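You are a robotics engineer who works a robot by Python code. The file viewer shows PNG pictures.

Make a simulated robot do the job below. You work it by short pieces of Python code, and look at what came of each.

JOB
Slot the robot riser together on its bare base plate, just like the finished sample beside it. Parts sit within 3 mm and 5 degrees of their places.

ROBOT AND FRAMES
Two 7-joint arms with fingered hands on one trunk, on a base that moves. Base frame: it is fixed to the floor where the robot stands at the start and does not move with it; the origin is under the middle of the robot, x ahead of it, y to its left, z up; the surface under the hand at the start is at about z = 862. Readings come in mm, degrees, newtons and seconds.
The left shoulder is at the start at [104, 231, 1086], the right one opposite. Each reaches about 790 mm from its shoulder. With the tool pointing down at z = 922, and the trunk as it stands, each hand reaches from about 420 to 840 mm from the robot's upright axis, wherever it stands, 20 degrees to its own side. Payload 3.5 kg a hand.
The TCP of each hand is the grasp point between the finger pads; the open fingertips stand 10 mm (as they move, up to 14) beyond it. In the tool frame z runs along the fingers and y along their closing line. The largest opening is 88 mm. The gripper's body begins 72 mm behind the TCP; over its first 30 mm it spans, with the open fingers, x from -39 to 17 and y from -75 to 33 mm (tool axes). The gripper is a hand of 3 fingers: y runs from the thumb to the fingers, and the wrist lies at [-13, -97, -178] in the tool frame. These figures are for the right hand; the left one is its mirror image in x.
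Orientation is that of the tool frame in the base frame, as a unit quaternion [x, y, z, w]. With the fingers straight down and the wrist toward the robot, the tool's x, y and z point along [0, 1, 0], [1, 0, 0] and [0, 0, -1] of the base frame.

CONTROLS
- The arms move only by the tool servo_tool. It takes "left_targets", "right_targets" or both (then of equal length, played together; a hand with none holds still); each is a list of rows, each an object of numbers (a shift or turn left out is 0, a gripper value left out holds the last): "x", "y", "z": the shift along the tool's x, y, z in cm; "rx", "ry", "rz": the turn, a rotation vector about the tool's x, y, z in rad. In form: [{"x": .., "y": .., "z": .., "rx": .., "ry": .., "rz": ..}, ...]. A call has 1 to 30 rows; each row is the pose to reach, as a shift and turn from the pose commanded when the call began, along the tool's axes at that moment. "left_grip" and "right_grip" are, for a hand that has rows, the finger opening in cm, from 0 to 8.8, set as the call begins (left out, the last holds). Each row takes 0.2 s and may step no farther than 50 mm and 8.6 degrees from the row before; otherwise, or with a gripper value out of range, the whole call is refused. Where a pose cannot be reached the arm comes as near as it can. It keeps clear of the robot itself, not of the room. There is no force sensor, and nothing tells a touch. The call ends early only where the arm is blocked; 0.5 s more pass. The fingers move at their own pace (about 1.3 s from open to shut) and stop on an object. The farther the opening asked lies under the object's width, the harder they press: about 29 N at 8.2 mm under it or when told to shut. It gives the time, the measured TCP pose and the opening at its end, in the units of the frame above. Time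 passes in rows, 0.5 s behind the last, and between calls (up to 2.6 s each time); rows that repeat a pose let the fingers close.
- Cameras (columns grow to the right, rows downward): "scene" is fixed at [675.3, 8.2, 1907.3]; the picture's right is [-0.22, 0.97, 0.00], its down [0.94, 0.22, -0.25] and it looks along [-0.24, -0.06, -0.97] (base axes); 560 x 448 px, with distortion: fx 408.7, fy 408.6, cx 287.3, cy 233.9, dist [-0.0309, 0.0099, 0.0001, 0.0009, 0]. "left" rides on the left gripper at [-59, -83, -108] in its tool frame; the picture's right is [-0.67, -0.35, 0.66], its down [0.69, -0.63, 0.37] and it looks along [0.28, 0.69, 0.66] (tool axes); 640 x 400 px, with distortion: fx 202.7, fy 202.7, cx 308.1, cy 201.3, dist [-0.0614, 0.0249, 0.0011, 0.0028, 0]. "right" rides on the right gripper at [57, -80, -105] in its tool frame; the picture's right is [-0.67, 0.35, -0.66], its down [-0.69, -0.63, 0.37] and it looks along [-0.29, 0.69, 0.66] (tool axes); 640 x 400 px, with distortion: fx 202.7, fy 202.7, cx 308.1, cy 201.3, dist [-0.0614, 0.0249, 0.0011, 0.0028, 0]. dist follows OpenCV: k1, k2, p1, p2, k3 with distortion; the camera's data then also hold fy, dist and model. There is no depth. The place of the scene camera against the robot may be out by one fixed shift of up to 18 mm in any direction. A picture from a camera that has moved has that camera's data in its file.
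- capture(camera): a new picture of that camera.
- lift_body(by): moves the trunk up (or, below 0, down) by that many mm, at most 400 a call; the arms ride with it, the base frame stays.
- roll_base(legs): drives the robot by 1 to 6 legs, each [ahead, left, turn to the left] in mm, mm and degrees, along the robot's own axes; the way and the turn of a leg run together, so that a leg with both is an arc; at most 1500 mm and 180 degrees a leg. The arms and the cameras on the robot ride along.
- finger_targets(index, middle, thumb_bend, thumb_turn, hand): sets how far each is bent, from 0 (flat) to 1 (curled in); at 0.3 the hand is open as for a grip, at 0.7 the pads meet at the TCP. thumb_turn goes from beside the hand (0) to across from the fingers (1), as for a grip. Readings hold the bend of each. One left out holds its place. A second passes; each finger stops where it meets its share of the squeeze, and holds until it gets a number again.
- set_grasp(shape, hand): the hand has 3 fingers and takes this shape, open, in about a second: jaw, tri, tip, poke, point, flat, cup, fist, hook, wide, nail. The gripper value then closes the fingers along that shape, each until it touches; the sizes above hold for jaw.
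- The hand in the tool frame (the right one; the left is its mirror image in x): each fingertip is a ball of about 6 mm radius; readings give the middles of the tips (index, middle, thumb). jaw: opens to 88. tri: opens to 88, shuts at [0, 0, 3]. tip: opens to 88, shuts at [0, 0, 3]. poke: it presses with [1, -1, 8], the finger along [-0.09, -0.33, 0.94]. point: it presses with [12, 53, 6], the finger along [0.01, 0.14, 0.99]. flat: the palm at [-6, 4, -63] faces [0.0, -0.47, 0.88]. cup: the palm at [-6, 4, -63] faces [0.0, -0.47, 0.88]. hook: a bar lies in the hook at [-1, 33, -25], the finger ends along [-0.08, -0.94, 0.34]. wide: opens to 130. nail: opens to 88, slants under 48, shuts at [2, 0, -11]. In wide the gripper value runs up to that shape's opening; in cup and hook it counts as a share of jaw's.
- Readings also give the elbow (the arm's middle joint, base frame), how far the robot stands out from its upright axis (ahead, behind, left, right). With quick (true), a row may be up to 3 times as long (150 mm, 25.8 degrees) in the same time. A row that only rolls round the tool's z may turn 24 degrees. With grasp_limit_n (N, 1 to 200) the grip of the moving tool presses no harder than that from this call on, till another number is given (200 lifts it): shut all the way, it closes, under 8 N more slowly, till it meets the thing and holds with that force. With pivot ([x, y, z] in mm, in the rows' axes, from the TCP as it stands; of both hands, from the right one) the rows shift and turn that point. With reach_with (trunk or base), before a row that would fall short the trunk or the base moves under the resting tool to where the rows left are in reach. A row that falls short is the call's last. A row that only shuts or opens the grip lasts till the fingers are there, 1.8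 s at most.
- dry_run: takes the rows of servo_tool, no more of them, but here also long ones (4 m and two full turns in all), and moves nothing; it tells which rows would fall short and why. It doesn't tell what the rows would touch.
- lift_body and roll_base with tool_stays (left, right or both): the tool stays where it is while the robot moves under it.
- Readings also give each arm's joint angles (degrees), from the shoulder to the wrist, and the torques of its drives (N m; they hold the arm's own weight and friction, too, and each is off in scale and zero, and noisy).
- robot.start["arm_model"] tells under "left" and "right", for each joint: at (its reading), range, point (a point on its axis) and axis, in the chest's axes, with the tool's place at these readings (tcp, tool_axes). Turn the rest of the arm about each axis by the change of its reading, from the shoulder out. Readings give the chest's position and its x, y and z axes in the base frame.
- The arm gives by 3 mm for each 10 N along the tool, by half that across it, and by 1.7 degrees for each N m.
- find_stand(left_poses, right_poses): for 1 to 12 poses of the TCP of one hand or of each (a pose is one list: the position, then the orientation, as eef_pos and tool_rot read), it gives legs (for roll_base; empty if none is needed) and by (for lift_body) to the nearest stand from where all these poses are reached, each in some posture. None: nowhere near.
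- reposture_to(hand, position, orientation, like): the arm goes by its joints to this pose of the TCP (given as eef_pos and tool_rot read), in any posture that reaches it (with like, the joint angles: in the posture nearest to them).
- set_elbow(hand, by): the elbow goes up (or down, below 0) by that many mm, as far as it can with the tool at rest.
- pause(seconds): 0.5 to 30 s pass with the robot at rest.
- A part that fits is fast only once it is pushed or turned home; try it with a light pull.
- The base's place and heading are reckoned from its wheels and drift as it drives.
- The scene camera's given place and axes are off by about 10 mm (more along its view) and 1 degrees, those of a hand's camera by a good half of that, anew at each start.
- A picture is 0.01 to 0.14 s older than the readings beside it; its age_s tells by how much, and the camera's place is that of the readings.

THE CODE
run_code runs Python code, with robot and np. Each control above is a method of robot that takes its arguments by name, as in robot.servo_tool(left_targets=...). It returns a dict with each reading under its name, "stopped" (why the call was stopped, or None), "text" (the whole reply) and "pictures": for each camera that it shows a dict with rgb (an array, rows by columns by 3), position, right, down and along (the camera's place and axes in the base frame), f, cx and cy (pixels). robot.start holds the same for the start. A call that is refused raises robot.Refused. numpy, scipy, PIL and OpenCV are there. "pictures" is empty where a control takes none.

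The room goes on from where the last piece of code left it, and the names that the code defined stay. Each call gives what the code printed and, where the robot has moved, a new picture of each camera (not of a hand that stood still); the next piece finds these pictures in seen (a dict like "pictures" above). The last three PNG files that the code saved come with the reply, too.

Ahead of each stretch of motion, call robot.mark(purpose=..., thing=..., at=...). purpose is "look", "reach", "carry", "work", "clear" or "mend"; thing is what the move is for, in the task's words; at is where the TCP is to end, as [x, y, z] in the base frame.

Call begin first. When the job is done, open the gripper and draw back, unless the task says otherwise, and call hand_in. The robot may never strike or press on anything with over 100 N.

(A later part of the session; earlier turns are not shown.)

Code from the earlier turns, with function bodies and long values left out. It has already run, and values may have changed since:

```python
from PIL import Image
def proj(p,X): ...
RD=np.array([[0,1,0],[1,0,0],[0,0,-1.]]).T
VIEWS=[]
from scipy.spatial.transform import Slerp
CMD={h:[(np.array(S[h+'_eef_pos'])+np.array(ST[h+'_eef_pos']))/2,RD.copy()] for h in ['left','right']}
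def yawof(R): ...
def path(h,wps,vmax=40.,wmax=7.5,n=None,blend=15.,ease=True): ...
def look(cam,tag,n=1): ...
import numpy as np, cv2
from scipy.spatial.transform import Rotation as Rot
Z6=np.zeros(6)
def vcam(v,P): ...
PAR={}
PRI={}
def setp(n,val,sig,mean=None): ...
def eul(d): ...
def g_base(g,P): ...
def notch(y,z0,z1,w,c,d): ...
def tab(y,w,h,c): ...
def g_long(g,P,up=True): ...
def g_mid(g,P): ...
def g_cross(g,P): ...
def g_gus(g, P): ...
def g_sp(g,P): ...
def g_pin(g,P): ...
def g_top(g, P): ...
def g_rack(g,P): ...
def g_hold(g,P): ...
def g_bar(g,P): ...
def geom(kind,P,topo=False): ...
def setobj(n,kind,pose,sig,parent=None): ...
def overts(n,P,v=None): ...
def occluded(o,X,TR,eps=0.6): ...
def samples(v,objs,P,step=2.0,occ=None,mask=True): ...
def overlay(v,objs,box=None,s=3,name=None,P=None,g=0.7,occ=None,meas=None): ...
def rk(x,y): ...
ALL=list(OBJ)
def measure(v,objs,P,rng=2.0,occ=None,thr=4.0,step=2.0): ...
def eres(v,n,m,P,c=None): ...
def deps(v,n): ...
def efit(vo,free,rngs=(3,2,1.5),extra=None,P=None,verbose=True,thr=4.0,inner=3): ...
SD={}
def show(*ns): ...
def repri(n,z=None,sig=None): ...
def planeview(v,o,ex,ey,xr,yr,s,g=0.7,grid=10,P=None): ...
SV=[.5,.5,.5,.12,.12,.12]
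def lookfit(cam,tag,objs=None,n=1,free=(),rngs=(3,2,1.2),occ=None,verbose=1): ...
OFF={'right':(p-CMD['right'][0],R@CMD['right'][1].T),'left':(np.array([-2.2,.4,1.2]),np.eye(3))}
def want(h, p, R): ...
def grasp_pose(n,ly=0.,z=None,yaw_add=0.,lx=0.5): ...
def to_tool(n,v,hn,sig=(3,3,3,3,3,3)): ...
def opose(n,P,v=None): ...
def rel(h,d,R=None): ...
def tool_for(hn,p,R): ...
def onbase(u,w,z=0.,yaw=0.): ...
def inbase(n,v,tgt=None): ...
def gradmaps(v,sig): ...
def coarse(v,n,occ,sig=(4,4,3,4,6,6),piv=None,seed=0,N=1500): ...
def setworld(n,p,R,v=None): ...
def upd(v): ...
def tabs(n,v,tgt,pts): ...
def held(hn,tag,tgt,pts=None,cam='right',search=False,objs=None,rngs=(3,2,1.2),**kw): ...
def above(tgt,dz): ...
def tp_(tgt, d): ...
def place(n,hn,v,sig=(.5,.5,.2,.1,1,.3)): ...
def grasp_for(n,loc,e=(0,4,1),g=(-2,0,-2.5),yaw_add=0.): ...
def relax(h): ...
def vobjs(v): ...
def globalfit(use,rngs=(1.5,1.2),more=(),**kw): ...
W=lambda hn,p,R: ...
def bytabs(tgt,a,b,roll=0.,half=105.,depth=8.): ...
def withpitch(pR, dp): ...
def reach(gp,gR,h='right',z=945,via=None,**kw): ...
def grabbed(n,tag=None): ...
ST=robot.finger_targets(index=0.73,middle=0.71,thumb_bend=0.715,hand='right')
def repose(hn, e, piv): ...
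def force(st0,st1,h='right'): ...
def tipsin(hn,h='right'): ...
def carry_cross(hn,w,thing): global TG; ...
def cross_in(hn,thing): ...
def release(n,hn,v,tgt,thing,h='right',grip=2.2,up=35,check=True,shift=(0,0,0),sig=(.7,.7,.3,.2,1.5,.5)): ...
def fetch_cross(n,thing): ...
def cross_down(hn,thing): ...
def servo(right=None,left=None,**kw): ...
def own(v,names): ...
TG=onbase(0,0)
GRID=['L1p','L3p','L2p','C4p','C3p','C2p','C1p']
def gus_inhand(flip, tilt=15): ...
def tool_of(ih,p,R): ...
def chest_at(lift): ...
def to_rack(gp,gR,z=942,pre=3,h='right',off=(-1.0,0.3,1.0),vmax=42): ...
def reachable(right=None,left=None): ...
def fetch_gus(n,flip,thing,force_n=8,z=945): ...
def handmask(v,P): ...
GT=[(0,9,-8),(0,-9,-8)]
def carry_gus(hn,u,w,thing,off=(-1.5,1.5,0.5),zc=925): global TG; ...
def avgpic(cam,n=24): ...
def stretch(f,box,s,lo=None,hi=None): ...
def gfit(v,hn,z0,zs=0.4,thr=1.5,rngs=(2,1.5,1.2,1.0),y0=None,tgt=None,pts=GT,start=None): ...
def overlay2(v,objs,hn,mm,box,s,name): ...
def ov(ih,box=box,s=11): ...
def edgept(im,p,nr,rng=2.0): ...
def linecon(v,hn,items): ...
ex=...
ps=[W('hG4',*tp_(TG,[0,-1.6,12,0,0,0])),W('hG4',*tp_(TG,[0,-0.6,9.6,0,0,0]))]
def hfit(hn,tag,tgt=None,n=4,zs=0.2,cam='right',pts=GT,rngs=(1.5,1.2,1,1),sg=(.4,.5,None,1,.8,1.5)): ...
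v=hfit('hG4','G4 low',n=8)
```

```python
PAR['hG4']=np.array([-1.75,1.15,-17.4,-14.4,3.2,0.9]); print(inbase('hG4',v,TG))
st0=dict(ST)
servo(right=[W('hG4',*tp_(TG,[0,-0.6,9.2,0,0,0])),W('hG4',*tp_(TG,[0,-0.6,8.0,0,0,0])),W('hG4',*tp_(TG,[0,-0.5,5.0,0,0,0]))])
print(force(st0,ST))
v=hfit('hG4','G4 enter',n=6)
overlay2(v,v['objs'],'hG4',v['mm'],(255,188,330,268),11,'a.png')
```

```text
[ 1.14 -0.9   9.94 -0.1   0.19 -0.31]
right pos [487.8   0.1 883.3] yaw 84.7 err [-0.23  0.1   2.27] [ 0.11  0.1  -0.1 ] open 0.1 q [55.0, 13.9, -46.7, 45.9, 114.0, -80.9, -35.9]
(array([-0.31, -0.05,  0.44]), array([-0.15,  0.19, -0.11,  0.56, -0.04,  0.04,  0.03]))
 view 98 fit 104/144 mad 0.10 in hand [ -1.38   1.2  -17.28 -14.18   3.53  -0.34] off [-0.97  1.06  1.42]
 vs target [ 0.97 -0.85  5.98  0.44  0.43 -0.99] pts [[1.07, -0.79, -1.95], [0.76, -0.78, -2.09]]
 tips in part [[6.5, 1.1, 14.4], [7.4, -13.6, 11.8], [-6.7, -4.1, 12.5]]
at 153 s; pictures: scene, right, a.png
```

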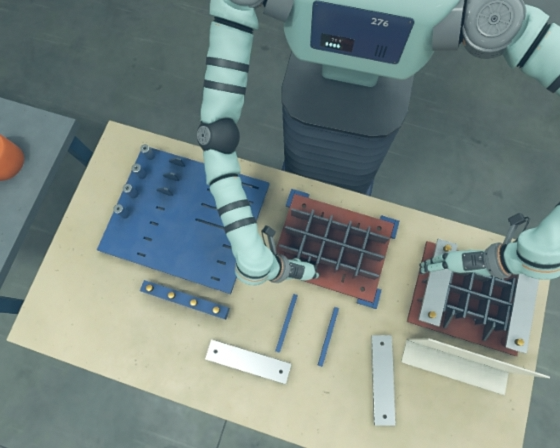

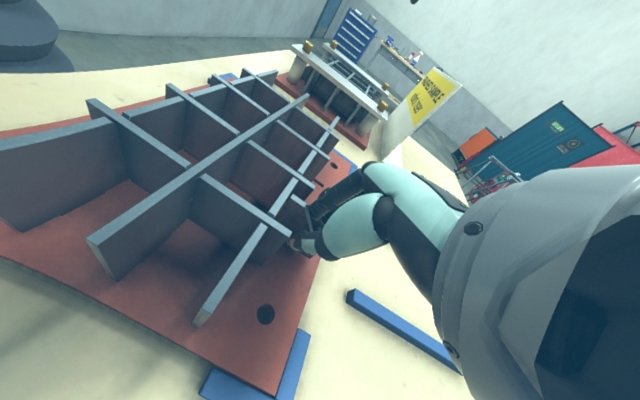

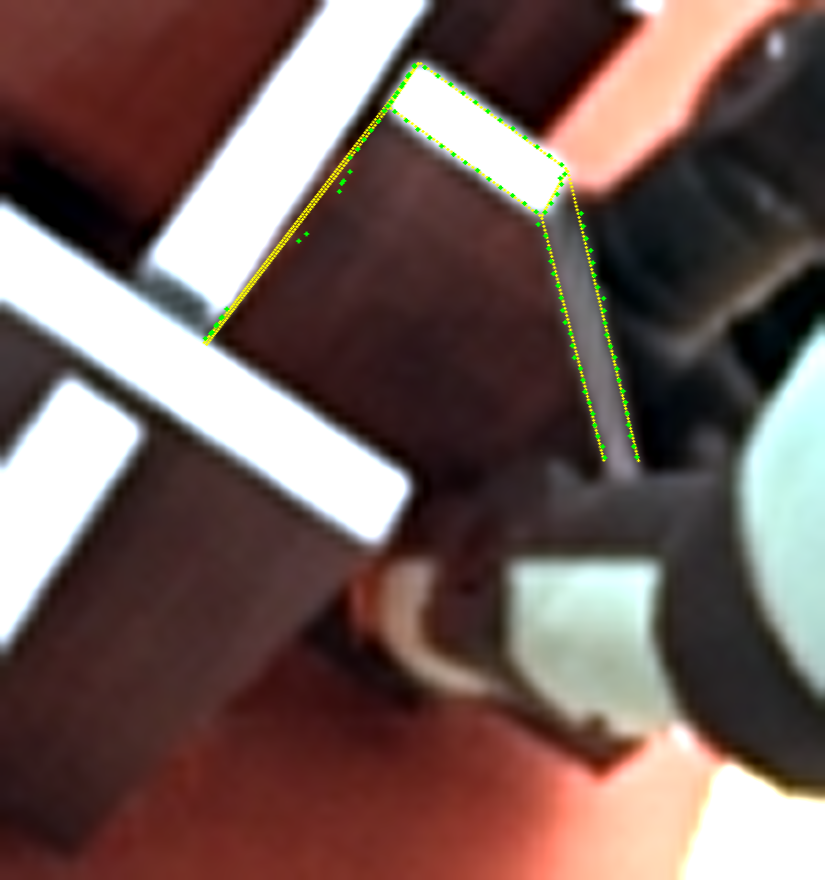

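```python
def shoulder(v,hn,i=0,j=1,ts=(.08,.2,.32,.45)):
    uv=proj(vcam(v,PAR),overts(hn,PAR,v)); t=uv[j]-uv[i]; n=np.array([-t[1],t[0]]); out=[]
    for a in ts:
        q,g=edgept(v['fim'],uv[i]+a*t,n,2.0); out.append((i,j,q,0.2)); 
    return out
it=shoulder(v,'hG4'); print([x[2].round(2) for x in it])
keep=PAR['hG4'].copy()
for zs in (0.1,3):
    PAR['hG4']=keep.copy(); PRI['hG4']=(np.array([-1.75,1.15,-17.4,-14.4,3.2,0.9]),np.array([3,3,zs,3,3,3])); ex=linecon(v,'hG4',it)
    M=efit([(v,['hG4'],v['objs'])],['hG4'],rngs=(1.5,1.2,1,1,1),thr=3,extra=ex,verbose=False); mm=M[0][1]['hG4']; r=eres(v,'hG4',mm,PAR)
    print(len(r),np.median(np.abs(r)),ex(PAR).round(1),PAR['hG4'],SD['hG4']); print(inbase('hG4',v,TG),tabs('hG4',v,TG,GT).round(2)); tipsin('hG4')
for vv in VIEWS[-4:]: print(vv['id'],vv['st']['right_fingertips'],vv['st']['right_bend'])
box=(270,225,325,270)
Image.fromarray(np.vstack([stretch(vv['fim'],box,14,hi=np.percentile(vv['fim'][box[1]:box[3],box[0]:box[2]],70,axis=(0,1))+15) for vv in VIEWS[-2:]])).save('a.png')
```

```text
[array([308.32, 257.63]), array([306.69, 256.52]), array([306.4 , 253.45]), array([304.64, 252.25])]
114 0.13738754335297587 [-5.4 -5.7  5.9  5.5] [  0.28   1.21 -17.4  -14.07   0.4   -2.28] [0.29 0.35 0.1  0.47 0.68 0.76]
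[ 2.64 -0.83  5.96  0.64 -2.22 -2.86] [[ 3.4  -0.76 -1.93]
 [ 2.5  -0.74 -2.14]]
 tips in part [[5.4, 1.2, 14.2], [6.8, -13.4, 11.5], [-7.6, -4.4, 12.9]]
113 0.13490607501570936 [-5.4 -5.7  5.9  5.5] [  0.33   1.18 -17.47 -14.06   0.41  -2.3 ] [0.51 0.51 0.64 0.51 0.76 0.77]
[ 2.7  -0.83  5.89  0.65 -2.2  -2.88] [[ 3.46 -0.77 -2.01]
 [ 2.56 -0.75 -2.21]]
 tips in part [[5.4, 1.2, 14.2], [6.7, -13.4, 11.6], [-7.7, -4.4, 12.9]]
95 [[5.6, 6.0, 4.0], [-9.3, 6.7, 3.0], [0.4, -7.3, 3.8]] [0.69, 0.7, 0.7, 1.0]
96 [[5.6, 6.0, 4.0], [-9.3, 6.7, 3.0], [0.4, -7.3, 3.8]] [0.69, 0.7, 0.7, 1.0]
97 [[5.6, 6.0, 4.0], [-9.3, 6.7, 3.0], [0.4, -7.3, 3.8]] [0.69, 0.7, 0.7, 1.0]
98 [[5.6, 6.0, 4.0], [-9.3, 6.7, 3.0], [0.4, -7.3, 3.8]] [0.69, 0.7, 0.7, 1.0]
at 153 s; pictures: a.png
```

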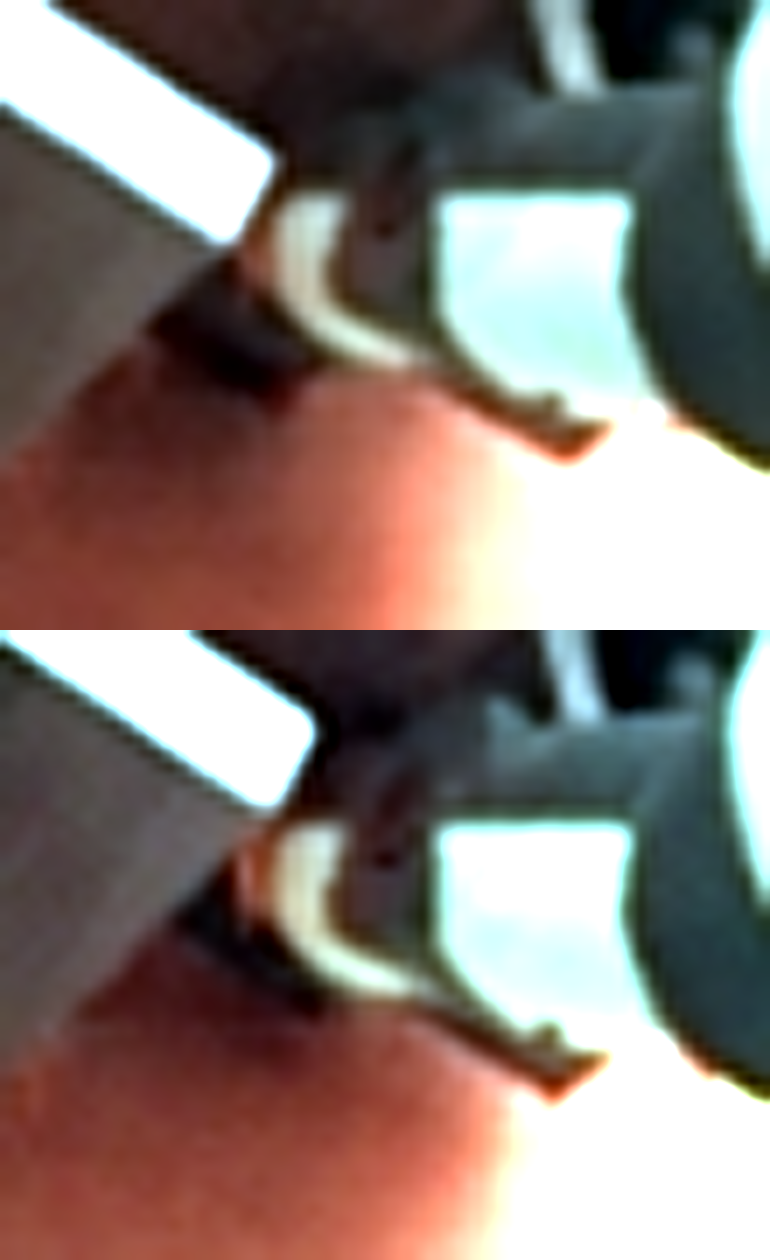

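```python
sh=[edgept(v['fim'],(x,257.63+(x-308.32)*0.66),(-.55,.83),1.0) for x in (301,303,305,307,308.3)]; print(sh)
it=[(0,1,q,0.2) for q,g in sh]
for zs in (0.1,3):
    PAR['hG4']=keep.copy(); PRI['hG4']=(np.array([-1.75,1.15,-17.4,-14.4,3.2,0.9]),np.array([3,3,zs,3,3,3])); ex=linecon(v,'hG4',it)
    M=efit([(v,['hG4'],v['objs'])],['hG4'],rngs=(1.5,1.2,1,1,1),thr=3,extra=ex,verbose=False); mm=M[0][1]['hG4']; r=eres(v,'hG4',mm,PAR)
    print(len(r),np.median(np.abs(r)),ex(PAR).round(1),PAR['hG4'],SD['hG4']); print(inbase('hG4',v,TG),tabs('hG4',v,TG,GT).round(2)); tipsin('hG4')
```

```text
[(array([300.86, 253.01]), np.float32(24.36366)), (array([302.86, 254.33]), np.float32(37.870377)), (array([304.93, 255.54]), np.float32(43.70003)), (array([307.  , 256.76]), np.float32(59.88009)), (array([308.3 , 257.62]), np.float32(75.4263))]
105 0.12374991252343999 [-1.1 -0.9 -0.1  0.8  0.9] [ -1.69   0.6  -17.38 -14.9    4.05  -1.1 ] [0.25 0.37 0.1  0.53 0.64 0.76]
[ 0.67 -1.4   5.71 -0.25  1.13 -1.76] [[ 0.79 -1.43 -2.33]
 [ 0.24 -1.42 -2.25]]
 tips in part [[6.6, 1.5, 14.8], [7.7, -13.1, 12.0], [-6.5, -3.8, 12.6]]
102 0.09242923901860378 [-1.  -0.8 -0.   0.8  0.9] [ -2.77   1.77 -16.01 -14.03   3.68  -0.24] [0.53 0.54 0.64 0.53 0.7  0.79]
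[-0.48 -0.6   7.27  0.58  0.54 -0.87] [[-0.42 -0.52 -0.64]
 [-0.69 -0.51 -0.82]]
 tips in part [[7.9, 0.8, 13.1], [8.9, -13.9, 10.5], [-5.3, -4.3, 11.2]]
at 153 s; pictures: none, as the robot has not moved
```

```python
PAR['hG4']=np.array([-2.1,1.1,-17.0,-14.5,3.8,-0.6]); print(inbase('hG4',v,TG))
st0=dict(ST)
robot.mark(purpose='work',thing='press gusset home in its slot',at=tool_for('hG4',*TG)[0].tolist())
servo(right=[rel('right',[-0.1,-0.1,-3.5]),rel('right',[-0.3,-0.2,-6.8])])
print(force(st0,ST))
v=hfit('hG4','G4 home',n=4,zs=1.0,sg=(1,1,None,1.5,1.5,1.5))
overlay2(v,v['objs'],'hG4',v['mm'],(255,188,330,268),11,'a.png')
```

```text
[ 0.24 -1.    6.19  0.13  0.76 -1.25]
right pos [486.5  -0.2 877.2] yaw 84.9 err [-1.23 -0.    2.97] [ 0.12 -0.02  0.01] open 0.1 q [55.0, 13.1, -46.4, 44.0, 113.9, -80.7, -37.5]
(array([-0.13,  0.71, -4.95]), array([ 0.2 , -0.24,  0.13, -0.63,  0.04, -0.05, -0.07]))
 view 99 fit 100/129 mad 0.09 in hand [ -1.8    1.22 -16.35 -14.6    2.36  -0.59] off [-0.87  0.63  2.93]
 vs target [-0.11 -0.91  1.56  0.01 -0.78 -1.26] pts [[0.19, -0.91, -6.44], [-0.2, -0.91, -6.44]]
 tips in part [[7.2, 1.2, 13.4], [7.5, -13.6, 10.8], [-6.0, -4.0, 11.7]]
at 153 s; pictures: scene, right, a.png
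```

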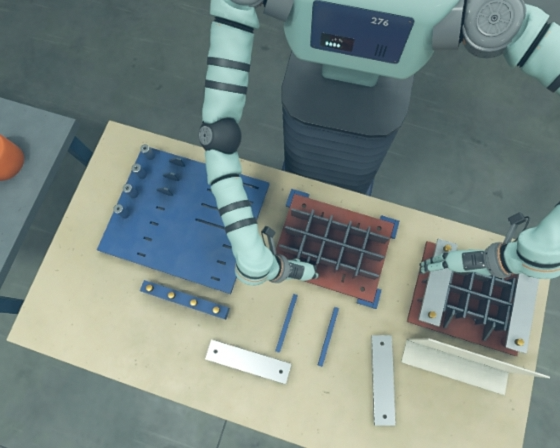

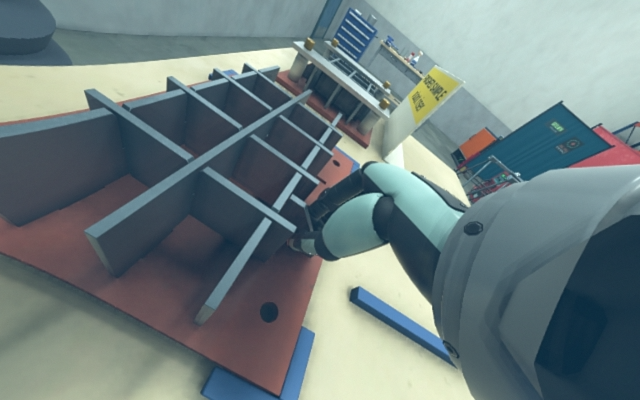

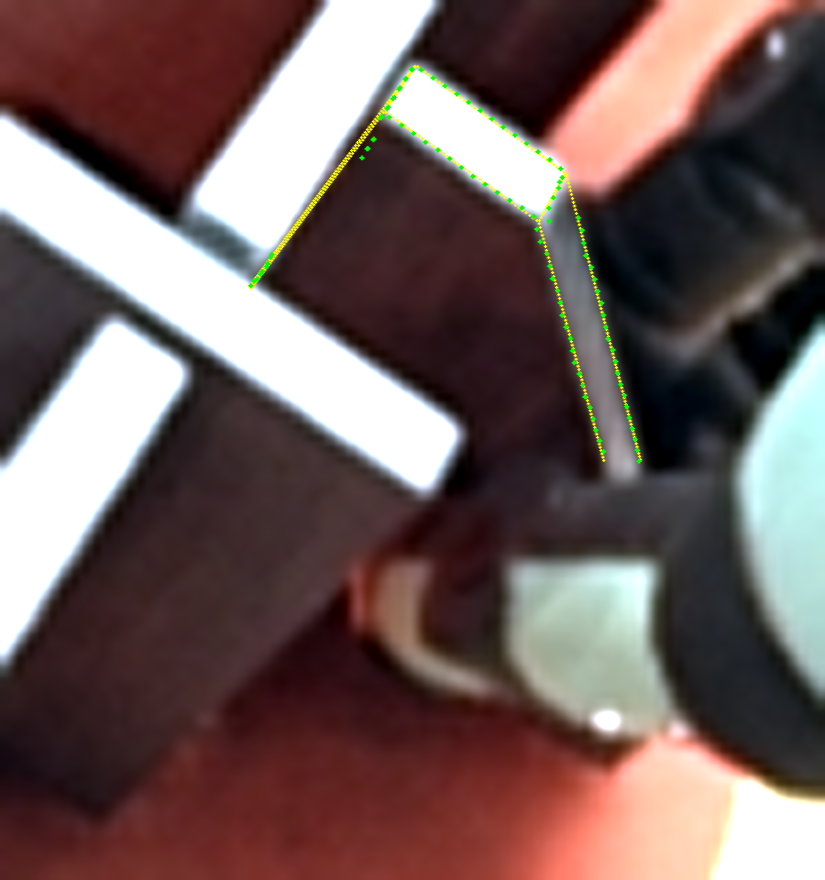

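```python
st0=dict(ST)
servo(right=[rel('right',[-0.2,0,-3.0])])
print(force(st0,ST))
v=hfit('hG4','G4 home',n=4,zs=1.0,sg=(1,1,None,1.5,1.5,1.5))
```

```text
right pos [486.   -0.7 875.9] yaw 84.7 err [-1.53 -0.5   4.67] [ 0.22 -0.02 -0.12] open 0.1 q [55.0, 12.9, -46.4, 43.5, 113.9, -80.5, -37.8]
(array([-0.09,  1.28, -4.84]), array([ 0.09, -0.02, -0.14, -0.04, -0.01, -0.  ,  0.03]))
 view 100 fit 104/130 mad 0.09 in hand [ -1.27   1.38 -15.63 -14.53   2.    -0.67] off [-0.64  0.93  4.68]
 vs target [ 0.68 -0.95  1.08  0.05 -1.14 -1.37] pts [[1.05, -0.95, -6.92], [0.62, -0.95, -6.93]]
 tips in part [[6.8, 1.2, 12.6], [7.1, -13.6, 10.0], [-6.4, -4.0, 11.0]]
at 154 s; pictures: scene
```

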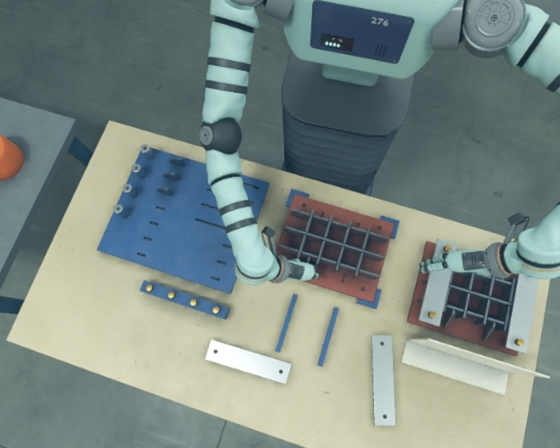

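```python
v=release('G4','hG4',v,TG,'gusset in far right slot',grip=1.6,up=38,shift=(0,0,0),sig=(.7,.7,1.5,1,1.5,1.5))
GRID.append('G4p') if 'G4p' not in GRID else None
overlay(v,['G4p','L3p','L1p','C1p','C2p'],(220,190,340,300),8,'a.png',occ=ALL)
for n in ['G1','G2','G3','S1','S2','S3','S4']: print(n,PAR[n])
```

```text
155.0 [[4.6, 13.6, 3.8], [-9.0, 14.0, 3.0], [0.0, -14.9, 3.0]]
 tool [486.21  -0.1  910.17] yaw 84.77 dv [-0.23 -0.11 -0.12 -0.05 -0.06 -0.03] | tool-cmd [-1.32  0.1   0.94] [ 0.08 -0.08 -0.09]
 placed G4p [ 0.64 -0.73  0.76  0.25 -1.17 -1.13] fit (106, 137, np.float64(0.12))
G1 [ 279.51 -411.03  862.26   -0.01    0.04   -4.51]
G2 [ 324.4  -414.54  862.26    0.01    0.03   -4.43]
G3 [ 369.27 -418.05  862.27   -0.01    0.14   -4.43]
S1 [ 272.77 -494.95  862.12   -0.03    0.01    0.  ]
S2 [ 332.65 -499.7   861.93   -0.03    0.02    0.  ]
S3 [ 392.49 -504.52  861.93   -0.02    0.01    0.  ]
S4 [ 452.33 -509.23  861.95   -0.04    0.02   -0.  ]
at 155 s; pictures: scene, right, a.png
```

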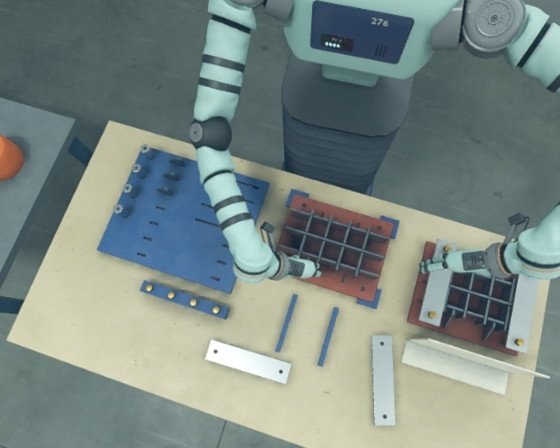

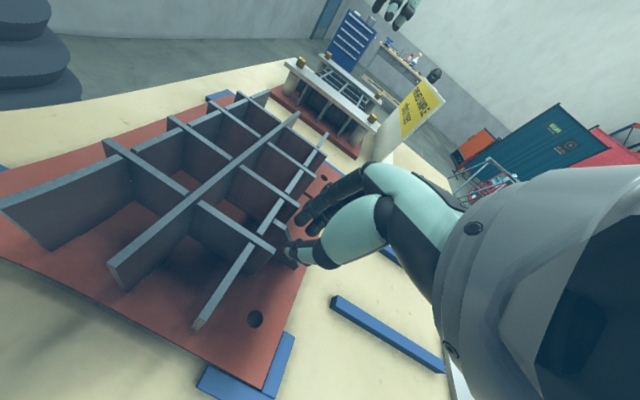

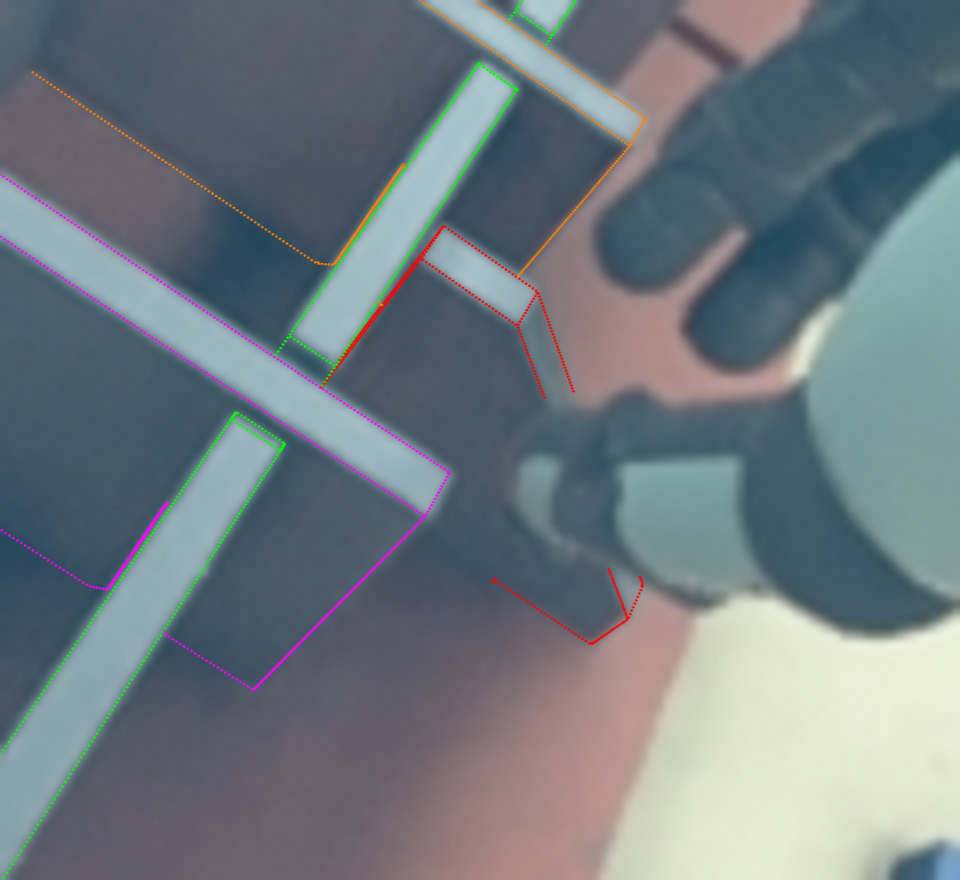

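```python
def to_rack(gp,gR,z=945,pre=3,h='right',off=(-1.0,0.3,1.0),vmax=42,zup=930):
    OFF[h]=(np.array(off),np.eye(3)); c=CMD[h][0]; d=gp-c; d[2]=0; d/=np.linalg.norm(d)
    w=[rel(h,[0,0,zup-c[2]])] if c[2]<zup-3 else []
    return path(h,w+[rel(h,d*25+[0,0,max(0,z-c[2])]),want(h,np.r_[gp[:2]-d[:2]*15,z],gR),want(h,gp+[0,0,35],gR),want(h,gp+[0,0,pre],gR)],vmax=vmax,blend=12)
for n in ['G3','G2','G1']:
    gp,gR=tool_of(gus_inhand(1),*opose(n,PAR)); ps=to_rack(gp,gR); print(n,gp,yawof(gR),gR[:,2],len(ps),reachable(ps))
for w in (50,-50):
    p,R=tool_of(gus_inhand(1),*onbase(-72.5,w,0,-90)); print(p,yawof(R),R[:,2])
```

```text
G3 [ 366.53 -425.52  881.29] 173.63960725237123 [-0.02  0.26 -0.97] 16 True
G2 [ 321.62 -422.01  881.28] 173.63185176846224 [-0.01  0.26 -0.97] 16 True
G1 [ 276.73 -418.49  881.29] 173.55943099157878 [-0.01  0.26 -0.97] 16 True
[336.53 114.16 879.06] 83.52174768980485 [ 0.26  0.01 -0.97]
[328.61  14.48 879.06] 83.52174768980485 [ 0.26  0.01 -0.97]
at 155 s; pictures: scene
```

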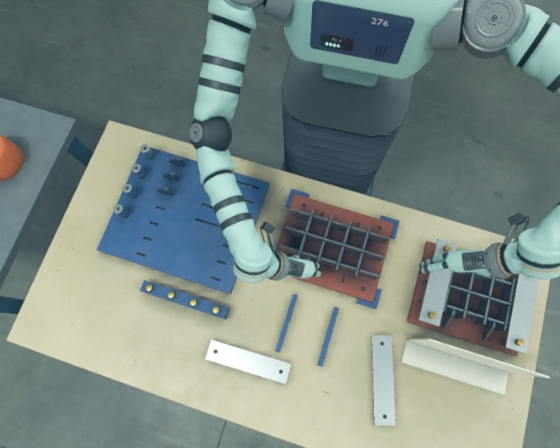

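```python
v=fetch_gus('G1',1,'gusset for near left slot',force_n=8)
overlay(v,['hG1','G2','G3'],(220,170,380,300),6,'a.png',occ=ALL+['hG1'])
```

```text
16
right pos [ 274.1 -419.1  884.4] yaw 173.5 err [-3.63 -0.31  1.11] [ 0.5  -0.01 -0.11] open 16.5 q [16.6, 66.2, -32.4, 86.0, 143.5, -134.6, -114.8]
view 102 right pregrasp G1 mad 0.18 
 tool [ 274.22 -419.82  884.33] yaw 173.43 dv [ 0.31  0.38 -0.05  0.07  0.01 -0.02] | tool-cmd [-3.51 -1.03  1.04] [ 0.5  -0.05 -0.15]
 pregrasp error [-2.51 -1.33  3.04]
160.4 [[5.1, 5.1, 3.3], [-9.7, 7.2, 2.9], [-0.4, -8.3, 3.3]] [0.69, 0.7, 0.7, 1.0]
view 103 right grasped G1 mad 0.19 
 tool [ 277.43 -417.64  880.09] yaw 173.47 dv [ 0.89  1.12 -0.09 -0.07  0.   -0.07] | tool-cmd [-2.8  -0.18 -0.15] [ 0.14 -0.17 -0.22]
 moved [-0.7   1.62 -0.54  0.09 -1.22  1.48]
 in hand [  -1.19   -3.45  -19.84  -14.61   -2.66 -176.37]
 tips in part [[-6.2, -12.0, 14.3], [-7.1, 2.3, 18.5], [7.6, -7.5, 14.8]]
at 160 s; pictures: scene, right, a.png
```

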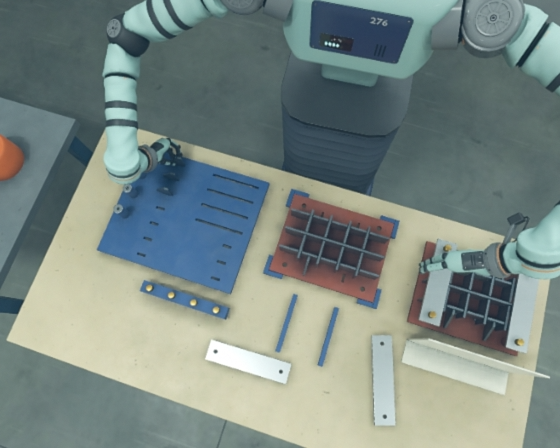

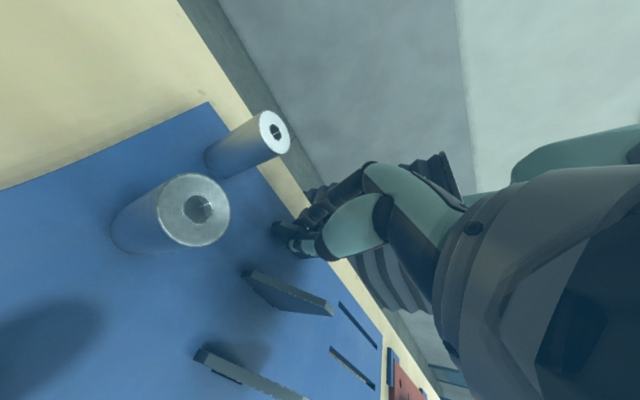

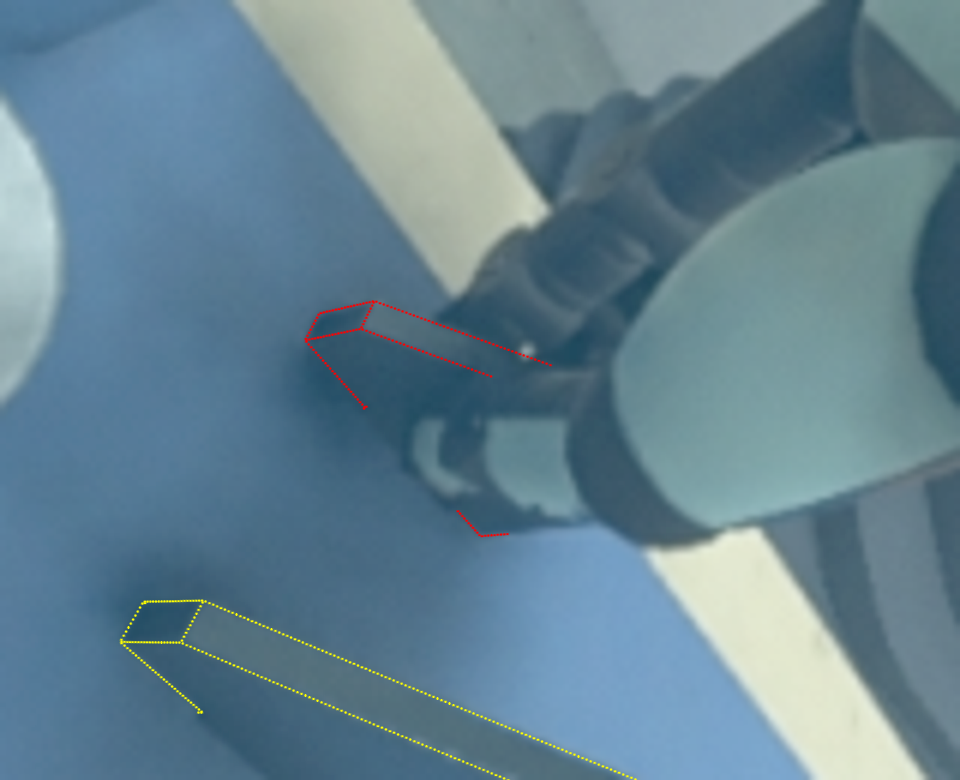

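```python
TG=onbase(-72.5,50,0,-90); hn='hG1'
robot.mark(purpose='carry',thing='gusset to near left slot',at=tool_for(hn,*TG)[0].tolist())
c=CMD['right']; up=W(hn,*tp_(TG,[0,-12,70,0,0,0]))
Rm=Slerp([0,1],Rot.from_matrix([c[1],up[1]]))([.12,.45]).as_matrix()
ps1=[rel('right',[0,0,3])]+path('right',[rel('right',[0,0,22]),(c[0]+[8,30,55],Rm[0])],vmax=30,blend=8)
full=ps1[:1]+path('right',[rel('right',[0,0,22]),(c[0]+[8,30,55],Rm[0]),(np.array([335,-190,940.]),Rm[1]),up,W(hn,*tp_(TG,[0,-8,40,0,0,0])),W(hn,*tp_(TG,[0,-4,15,0,0,0]))],vmax=42,blend=10)
print(up[0],len(ps1),len(full),reachable(ps1),reachable(full))
```

```text
[326.66 113.7  948.59] 5 18 True True
at 160 s; pictures: scene
```

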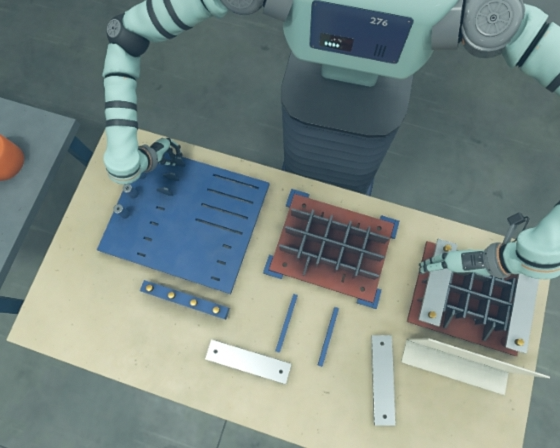

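```python
servo(right=ps1)
v=hfit(hn,'G1 lifted',n=4,zs=1,rngs=(2.5,2,1.2,1),sg=(1.5,1.5,None,2,3,3))
overlay2(v,v['objs'],hn,v['mm'],(255,205,330,275),11,'a.png')
```

```text
right pos [ 286.8 -384.8  933.9] yaw 162.8 err [-1.44  2.66 -1.34] [ 0.07 -0.12  0.06] open 0.0 q [18.7, 72.1, -32.4, 95.0, 150.4, -126.7, -103.0]
 view 104 fit 119/130 mad 0.09 in hand [  -1.62   -3.58  -20.4   -15.71   -4.62 -177.3 ] off [-1.98  1.88  0.09]
 vs target [491.77 -15.51  56.39  -1.07  -2.79  79.82] pts [[483.13, -22.57, 48.23], [500.84, -7.75, 48.56]]
 tips in part [[-6.0, -12.7, 14.7], [-7.0, 1.5, 19.2], [7.7, -8.0, 14.9]]
at 162 s; pictures: scene, right, a.png
```

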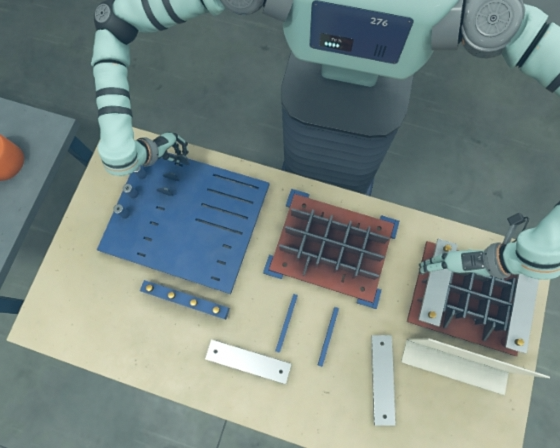

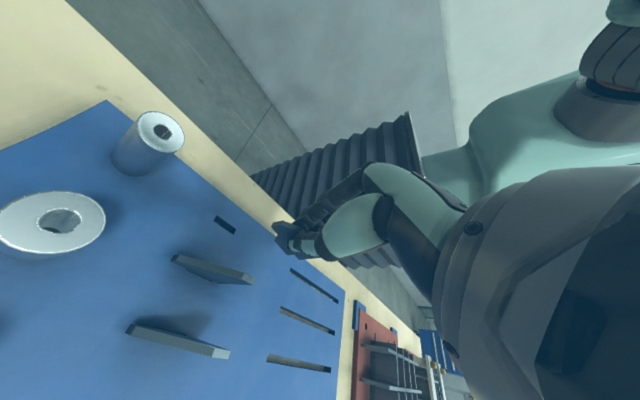

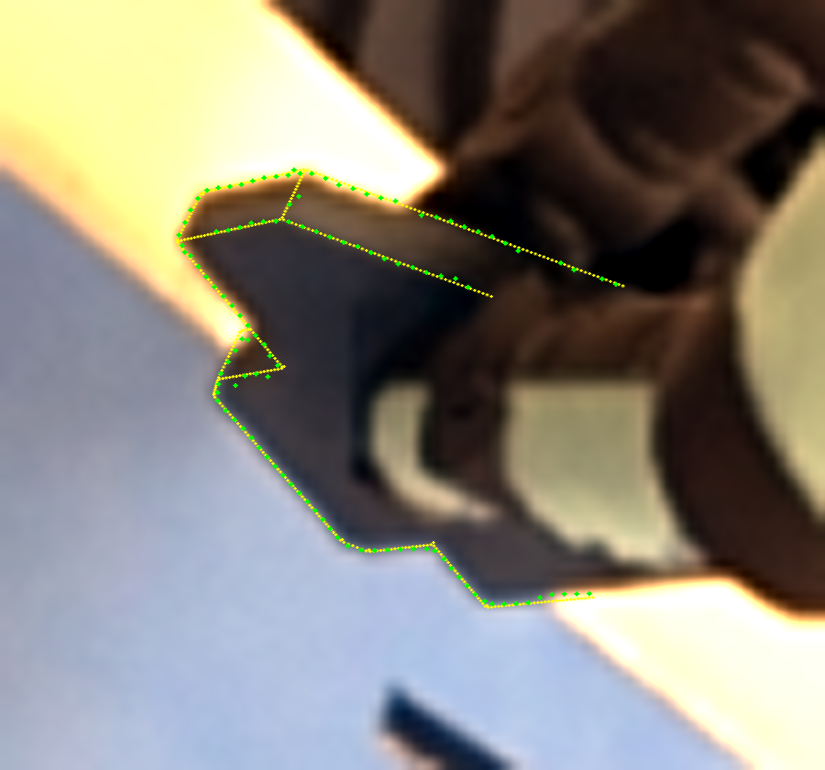

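```python
PRI[hn]=(np.r_[PAR[hn][:2],-19.8,PAR[hn][3:]],np.array([3,3,.2,3,3,3]))
efit([(v,[hn],v['objs'])],[hn],rngs=(1,1),thr=2.5,verbose=False); print(PAR[hn]); tipsin(hn)
OFF['right']=(np.array([-1.5,2.0,0.5]),np.eye(3))
c=CMD['right']; up=W(hn,*tp_(TG,[0,-12,73,0,0,0])); Rm=Slerp([0,1],Rot.from_matrix([c[1],up[1]]))([.4]).as_matrix()
ps=path('right',[(np.array([335,-190,946.]),Rm[0]),up,W(hn,*tp_(TG,[0,-8,40,0,0,0])),W(hn,*tp_(TG,[0,-3,13,0,0,0]))],vmax=42,blend=10)
if reachable(ps):
    servo(right=ps)
    v=hfit(hn,'G1 hover',n=6,sg=(.6,.6,None,1,1.5,2))
    overlay2(v,v['objs'],hn,v['mm'],(255,205,330,275),11,'a.png')
```

```text
[  -1.98   -3.34  -19.82  -16.     -4.54 -177.07]
 tips in part [[-6.4, -12.3, 14.2], [-7.4, 1.9, 18.8], [7.3, -7.7, 14.5]]
right pos [332.2 113.7 892.1] yaw 82.3 err [-1.81  2.71  1.28] [ 0.04  0.18 -0.34] open 0.0 q [29.5, 11.6, -59.4, 102.4, 42.6, -69.1, 5.6]
 view 105 fit 114/131 mad 0.10 in hand [  -2.36   -2.9   -19.89  -16.76   -4.19 -177.8 ] off [-2.05  2.34  1.19]
 vs target [ 0.08 -4.03 13.47 -0.9   0.58 -0.98] pts [[0.15, -4.15, 5.33], [-0.16, -4.15, 5.61]]
 tips in part [[-5.7, -11.8, 13.2], [-7.9, 2.0, 19.0], [6.9, -7.4, 14.6]]
at 165 s; pictures: scene, right, a.png
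```

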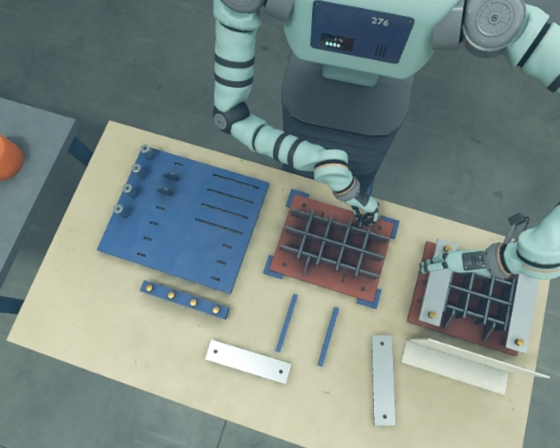

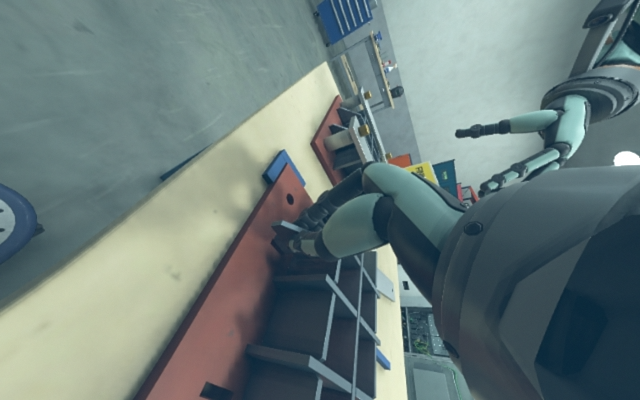

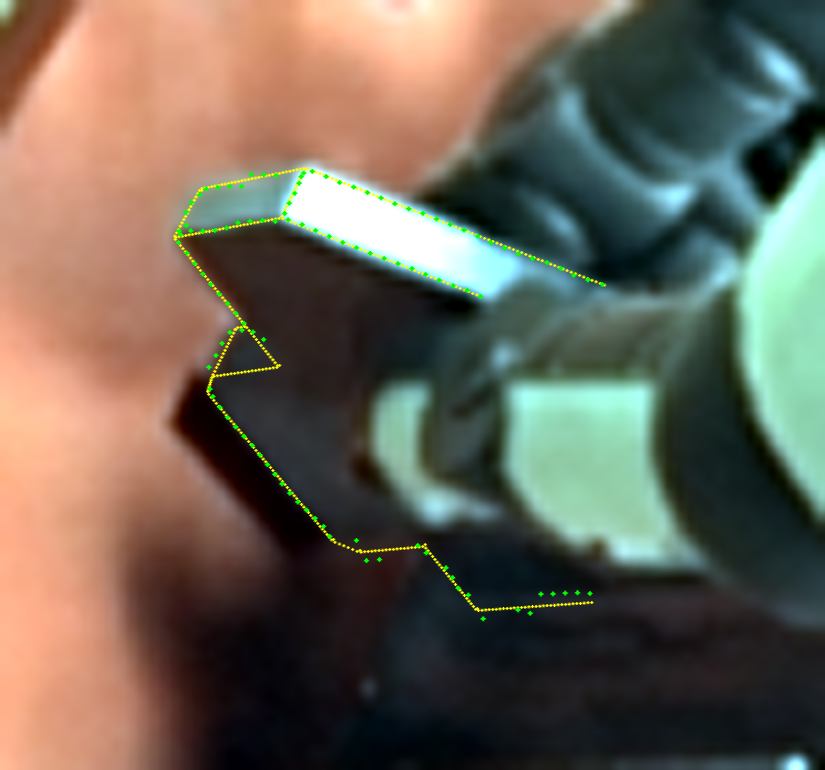

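```python
servo(right=[W(hn,*tp_(TG,[0.1,-1.6,11,0,0,0])),W(hn,*tp_(TG,[0.1,-0.6,9.2,0,0,0]))])
v=hfit(hn,'G1 low',n=6,sg=(.5,.5,None,.7,1,1.5))
overlay2(v,v['objs'],hn,v['mm'],(255,205,330,275),11,'a.png')
```

```text
right pos [335.7 112.7 888.3] yaw 83.4 err [-1.43  1.93  1.89] [ 0.35 -0.15 -0.26] open 0.0 q [30.0, 12.1, -59.8, 101.6, 42.5, -67.5, 3.8]
 view 106 fit 101/128 mad 0.12 in hand [  -2.25   -2.65  -19.9   -16.78   -4.66 -176.73] off [-1.02  1.27  1.48]
 vs target [ 0.85  0.35  9.44  0.28 -0.45  1.06] pts [[0.74, 0.39, 1.48], [1.08, 0.39, 1.39]]
 tips in part [[-5.8, -12.9, 13.7], [-7.5, 2.3, 19.1], [5.9, -7.8, 14.8]]
at 167 s; pictures: scene, right, a.png
```

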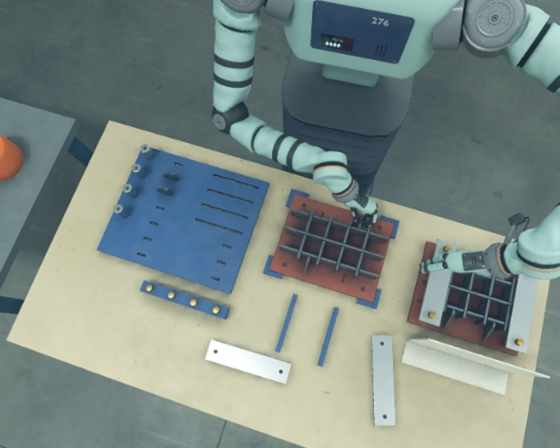

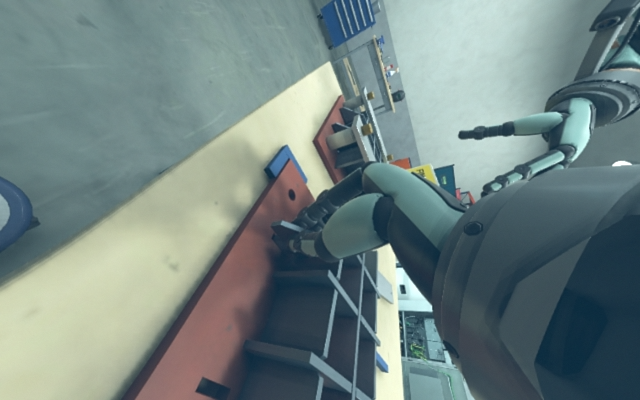

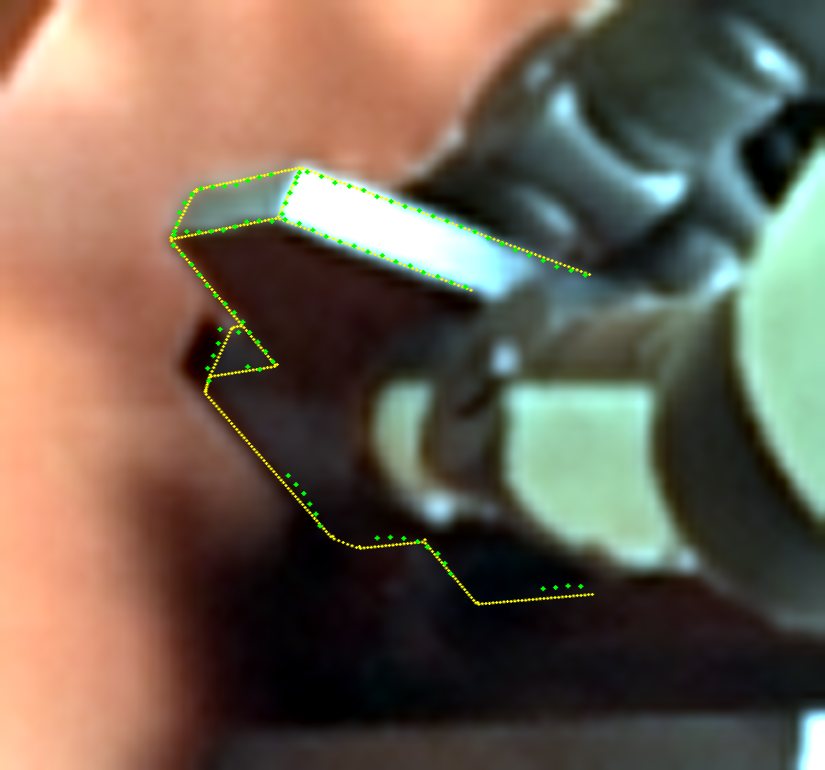

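```python
st0=dict(ST)
servo(right=[W(hn,*tp_(TG,[-0.3,-0.5,9.0,0,0,-.4])),W(hn,*tp_(TG,[-0.3,-0.5,7.6,0,0,-.4])),W(hn,*tp_(TG,[-0.3,-0.4,4.5,0,0,-.4]))])
print(force(st0,ST))
v=hfit(hn,'G1 enter',n=6,zs=.6,sg=(.7,.7,None,1,1.5,1.5))
overlay2(v,v['objs'],hn,v['mm'],(255,205,330,275),11,'a.png')
```

```text
right pos [335.9 111.5 883.5] yaw 82.1 err [-0.69 -0.53  1.98] [ 0.44 -0.14 -0.09] open 0.0 q [29.0, 11.6, -59.8, 101.0, 40.7, -66.8, 4.6]
(array([-0.54,  0.14, -0.18]), array([-0.16, -0.07, -0.27,  0.22, -0.13, -0.01,  0.03]))
 view 107 fit 77/102 mad 0.10 in hand [  -2.27   -2.71  -19.99  -16.82   -4.78 -176.91] off [-0.85  0.71  2.05]
 vs target [ 0.27 -0.12  5.   -0.09 -0.13 -0.47] pts [[0.36, -0.13, -3.01], [0.21, -0.13, -2.98]]
 tips in part [[-5.7, -13.1, 13.8], [-7.5, 2.2, 19.2], [5.9, -7.9, 14.8]]
at 167 s; pictures: scene, right, a.png
```

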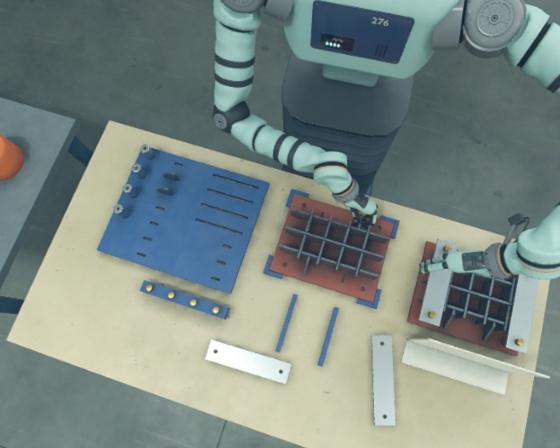

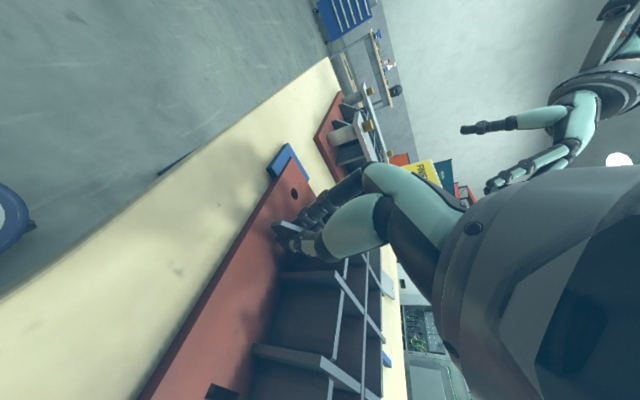

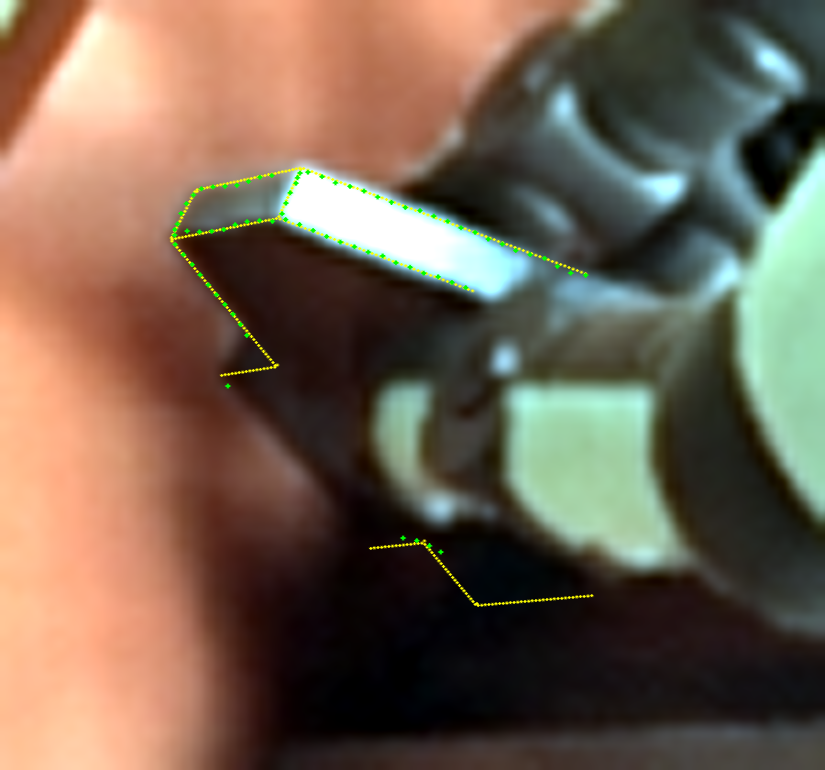

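```python
def home(hn,thing,over=2.5,h='right'):
    st0=dict(ST); robot.mark(purpose='work',thing=thing,at=tool_for(hn,*TG)[0].tolist())
    z=inbase(hn,VIEWS[-1],TG)[2]
    servo(**{h:[rel(h,[0,0,-z*0.7]),rel(h,[0,0,-z-over])]}); print(force(st0,ST)[0])
    return hfit(hn,hn+' home',n=4,zs=.8,sg=(.7,.7,None,1,1.5,1.5),cam=h)
v=home(hn,'press gusset home in its slot')
e=inbase(hn,v,TG)
if abs(e[2])<1.2:
    v=release('G1',hn,v,TG,'gusset in near left slot',grip=1.6,up=38,sig=(.7,.7,1.5,1,1.5,1.5))
    overlay(v,['G1p','L1p','C4p','C3p'],(220,190,340,300),8,'a.png',occ=ALL)
```

```text
right pos [336.  112.8 878.8] yaw 82.0 err [-0.59  0.77  4.78] [ 0.45 -0.14 -0.21] open 0.0 q [28.8, 11.5, -60.1, 100.0, 40.0, -65.3, 4.0]
[ 0.01  0.89 -5.28]
 view 108 fit 80/97 mad 0.10 in hand [  -2.06   -3.1   -19.75  -16.76   -5.53 -176.51] off [-1.08  1.4   3.96]
 vs target [-0.6  -0.06 -0.23  0.08 -0.89 -0.08] pts [[-0.46, -0.05, -8.22], [-0.48, -0.05, -8.24]]
 tips in part [[-5.4, -13.3, 13.6], [-7.0, 2.0, 19.0], [6.2, -6.9, 13.5]]
169.3 [[5.5, 15.0, 2.3], [-10.4, 17.1, 3.0], [-0.2, -15.5, 1.4]]
 tool [335.54 113.34 912.93] yaw 82.03 dv [ 0.2   0.54  0.35  0.05 -0.01 -0.16] | tool-cmd [-1.04  1.31  0.92] [ 0.33 -0.15 -0.19]
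 placed G1p [-0.76 -0.19 -0.73  0.22 -1.2   0.53] fit (83, 96, np.float64(0.11))
at 169 s; pictures: scene, right, a.png
```

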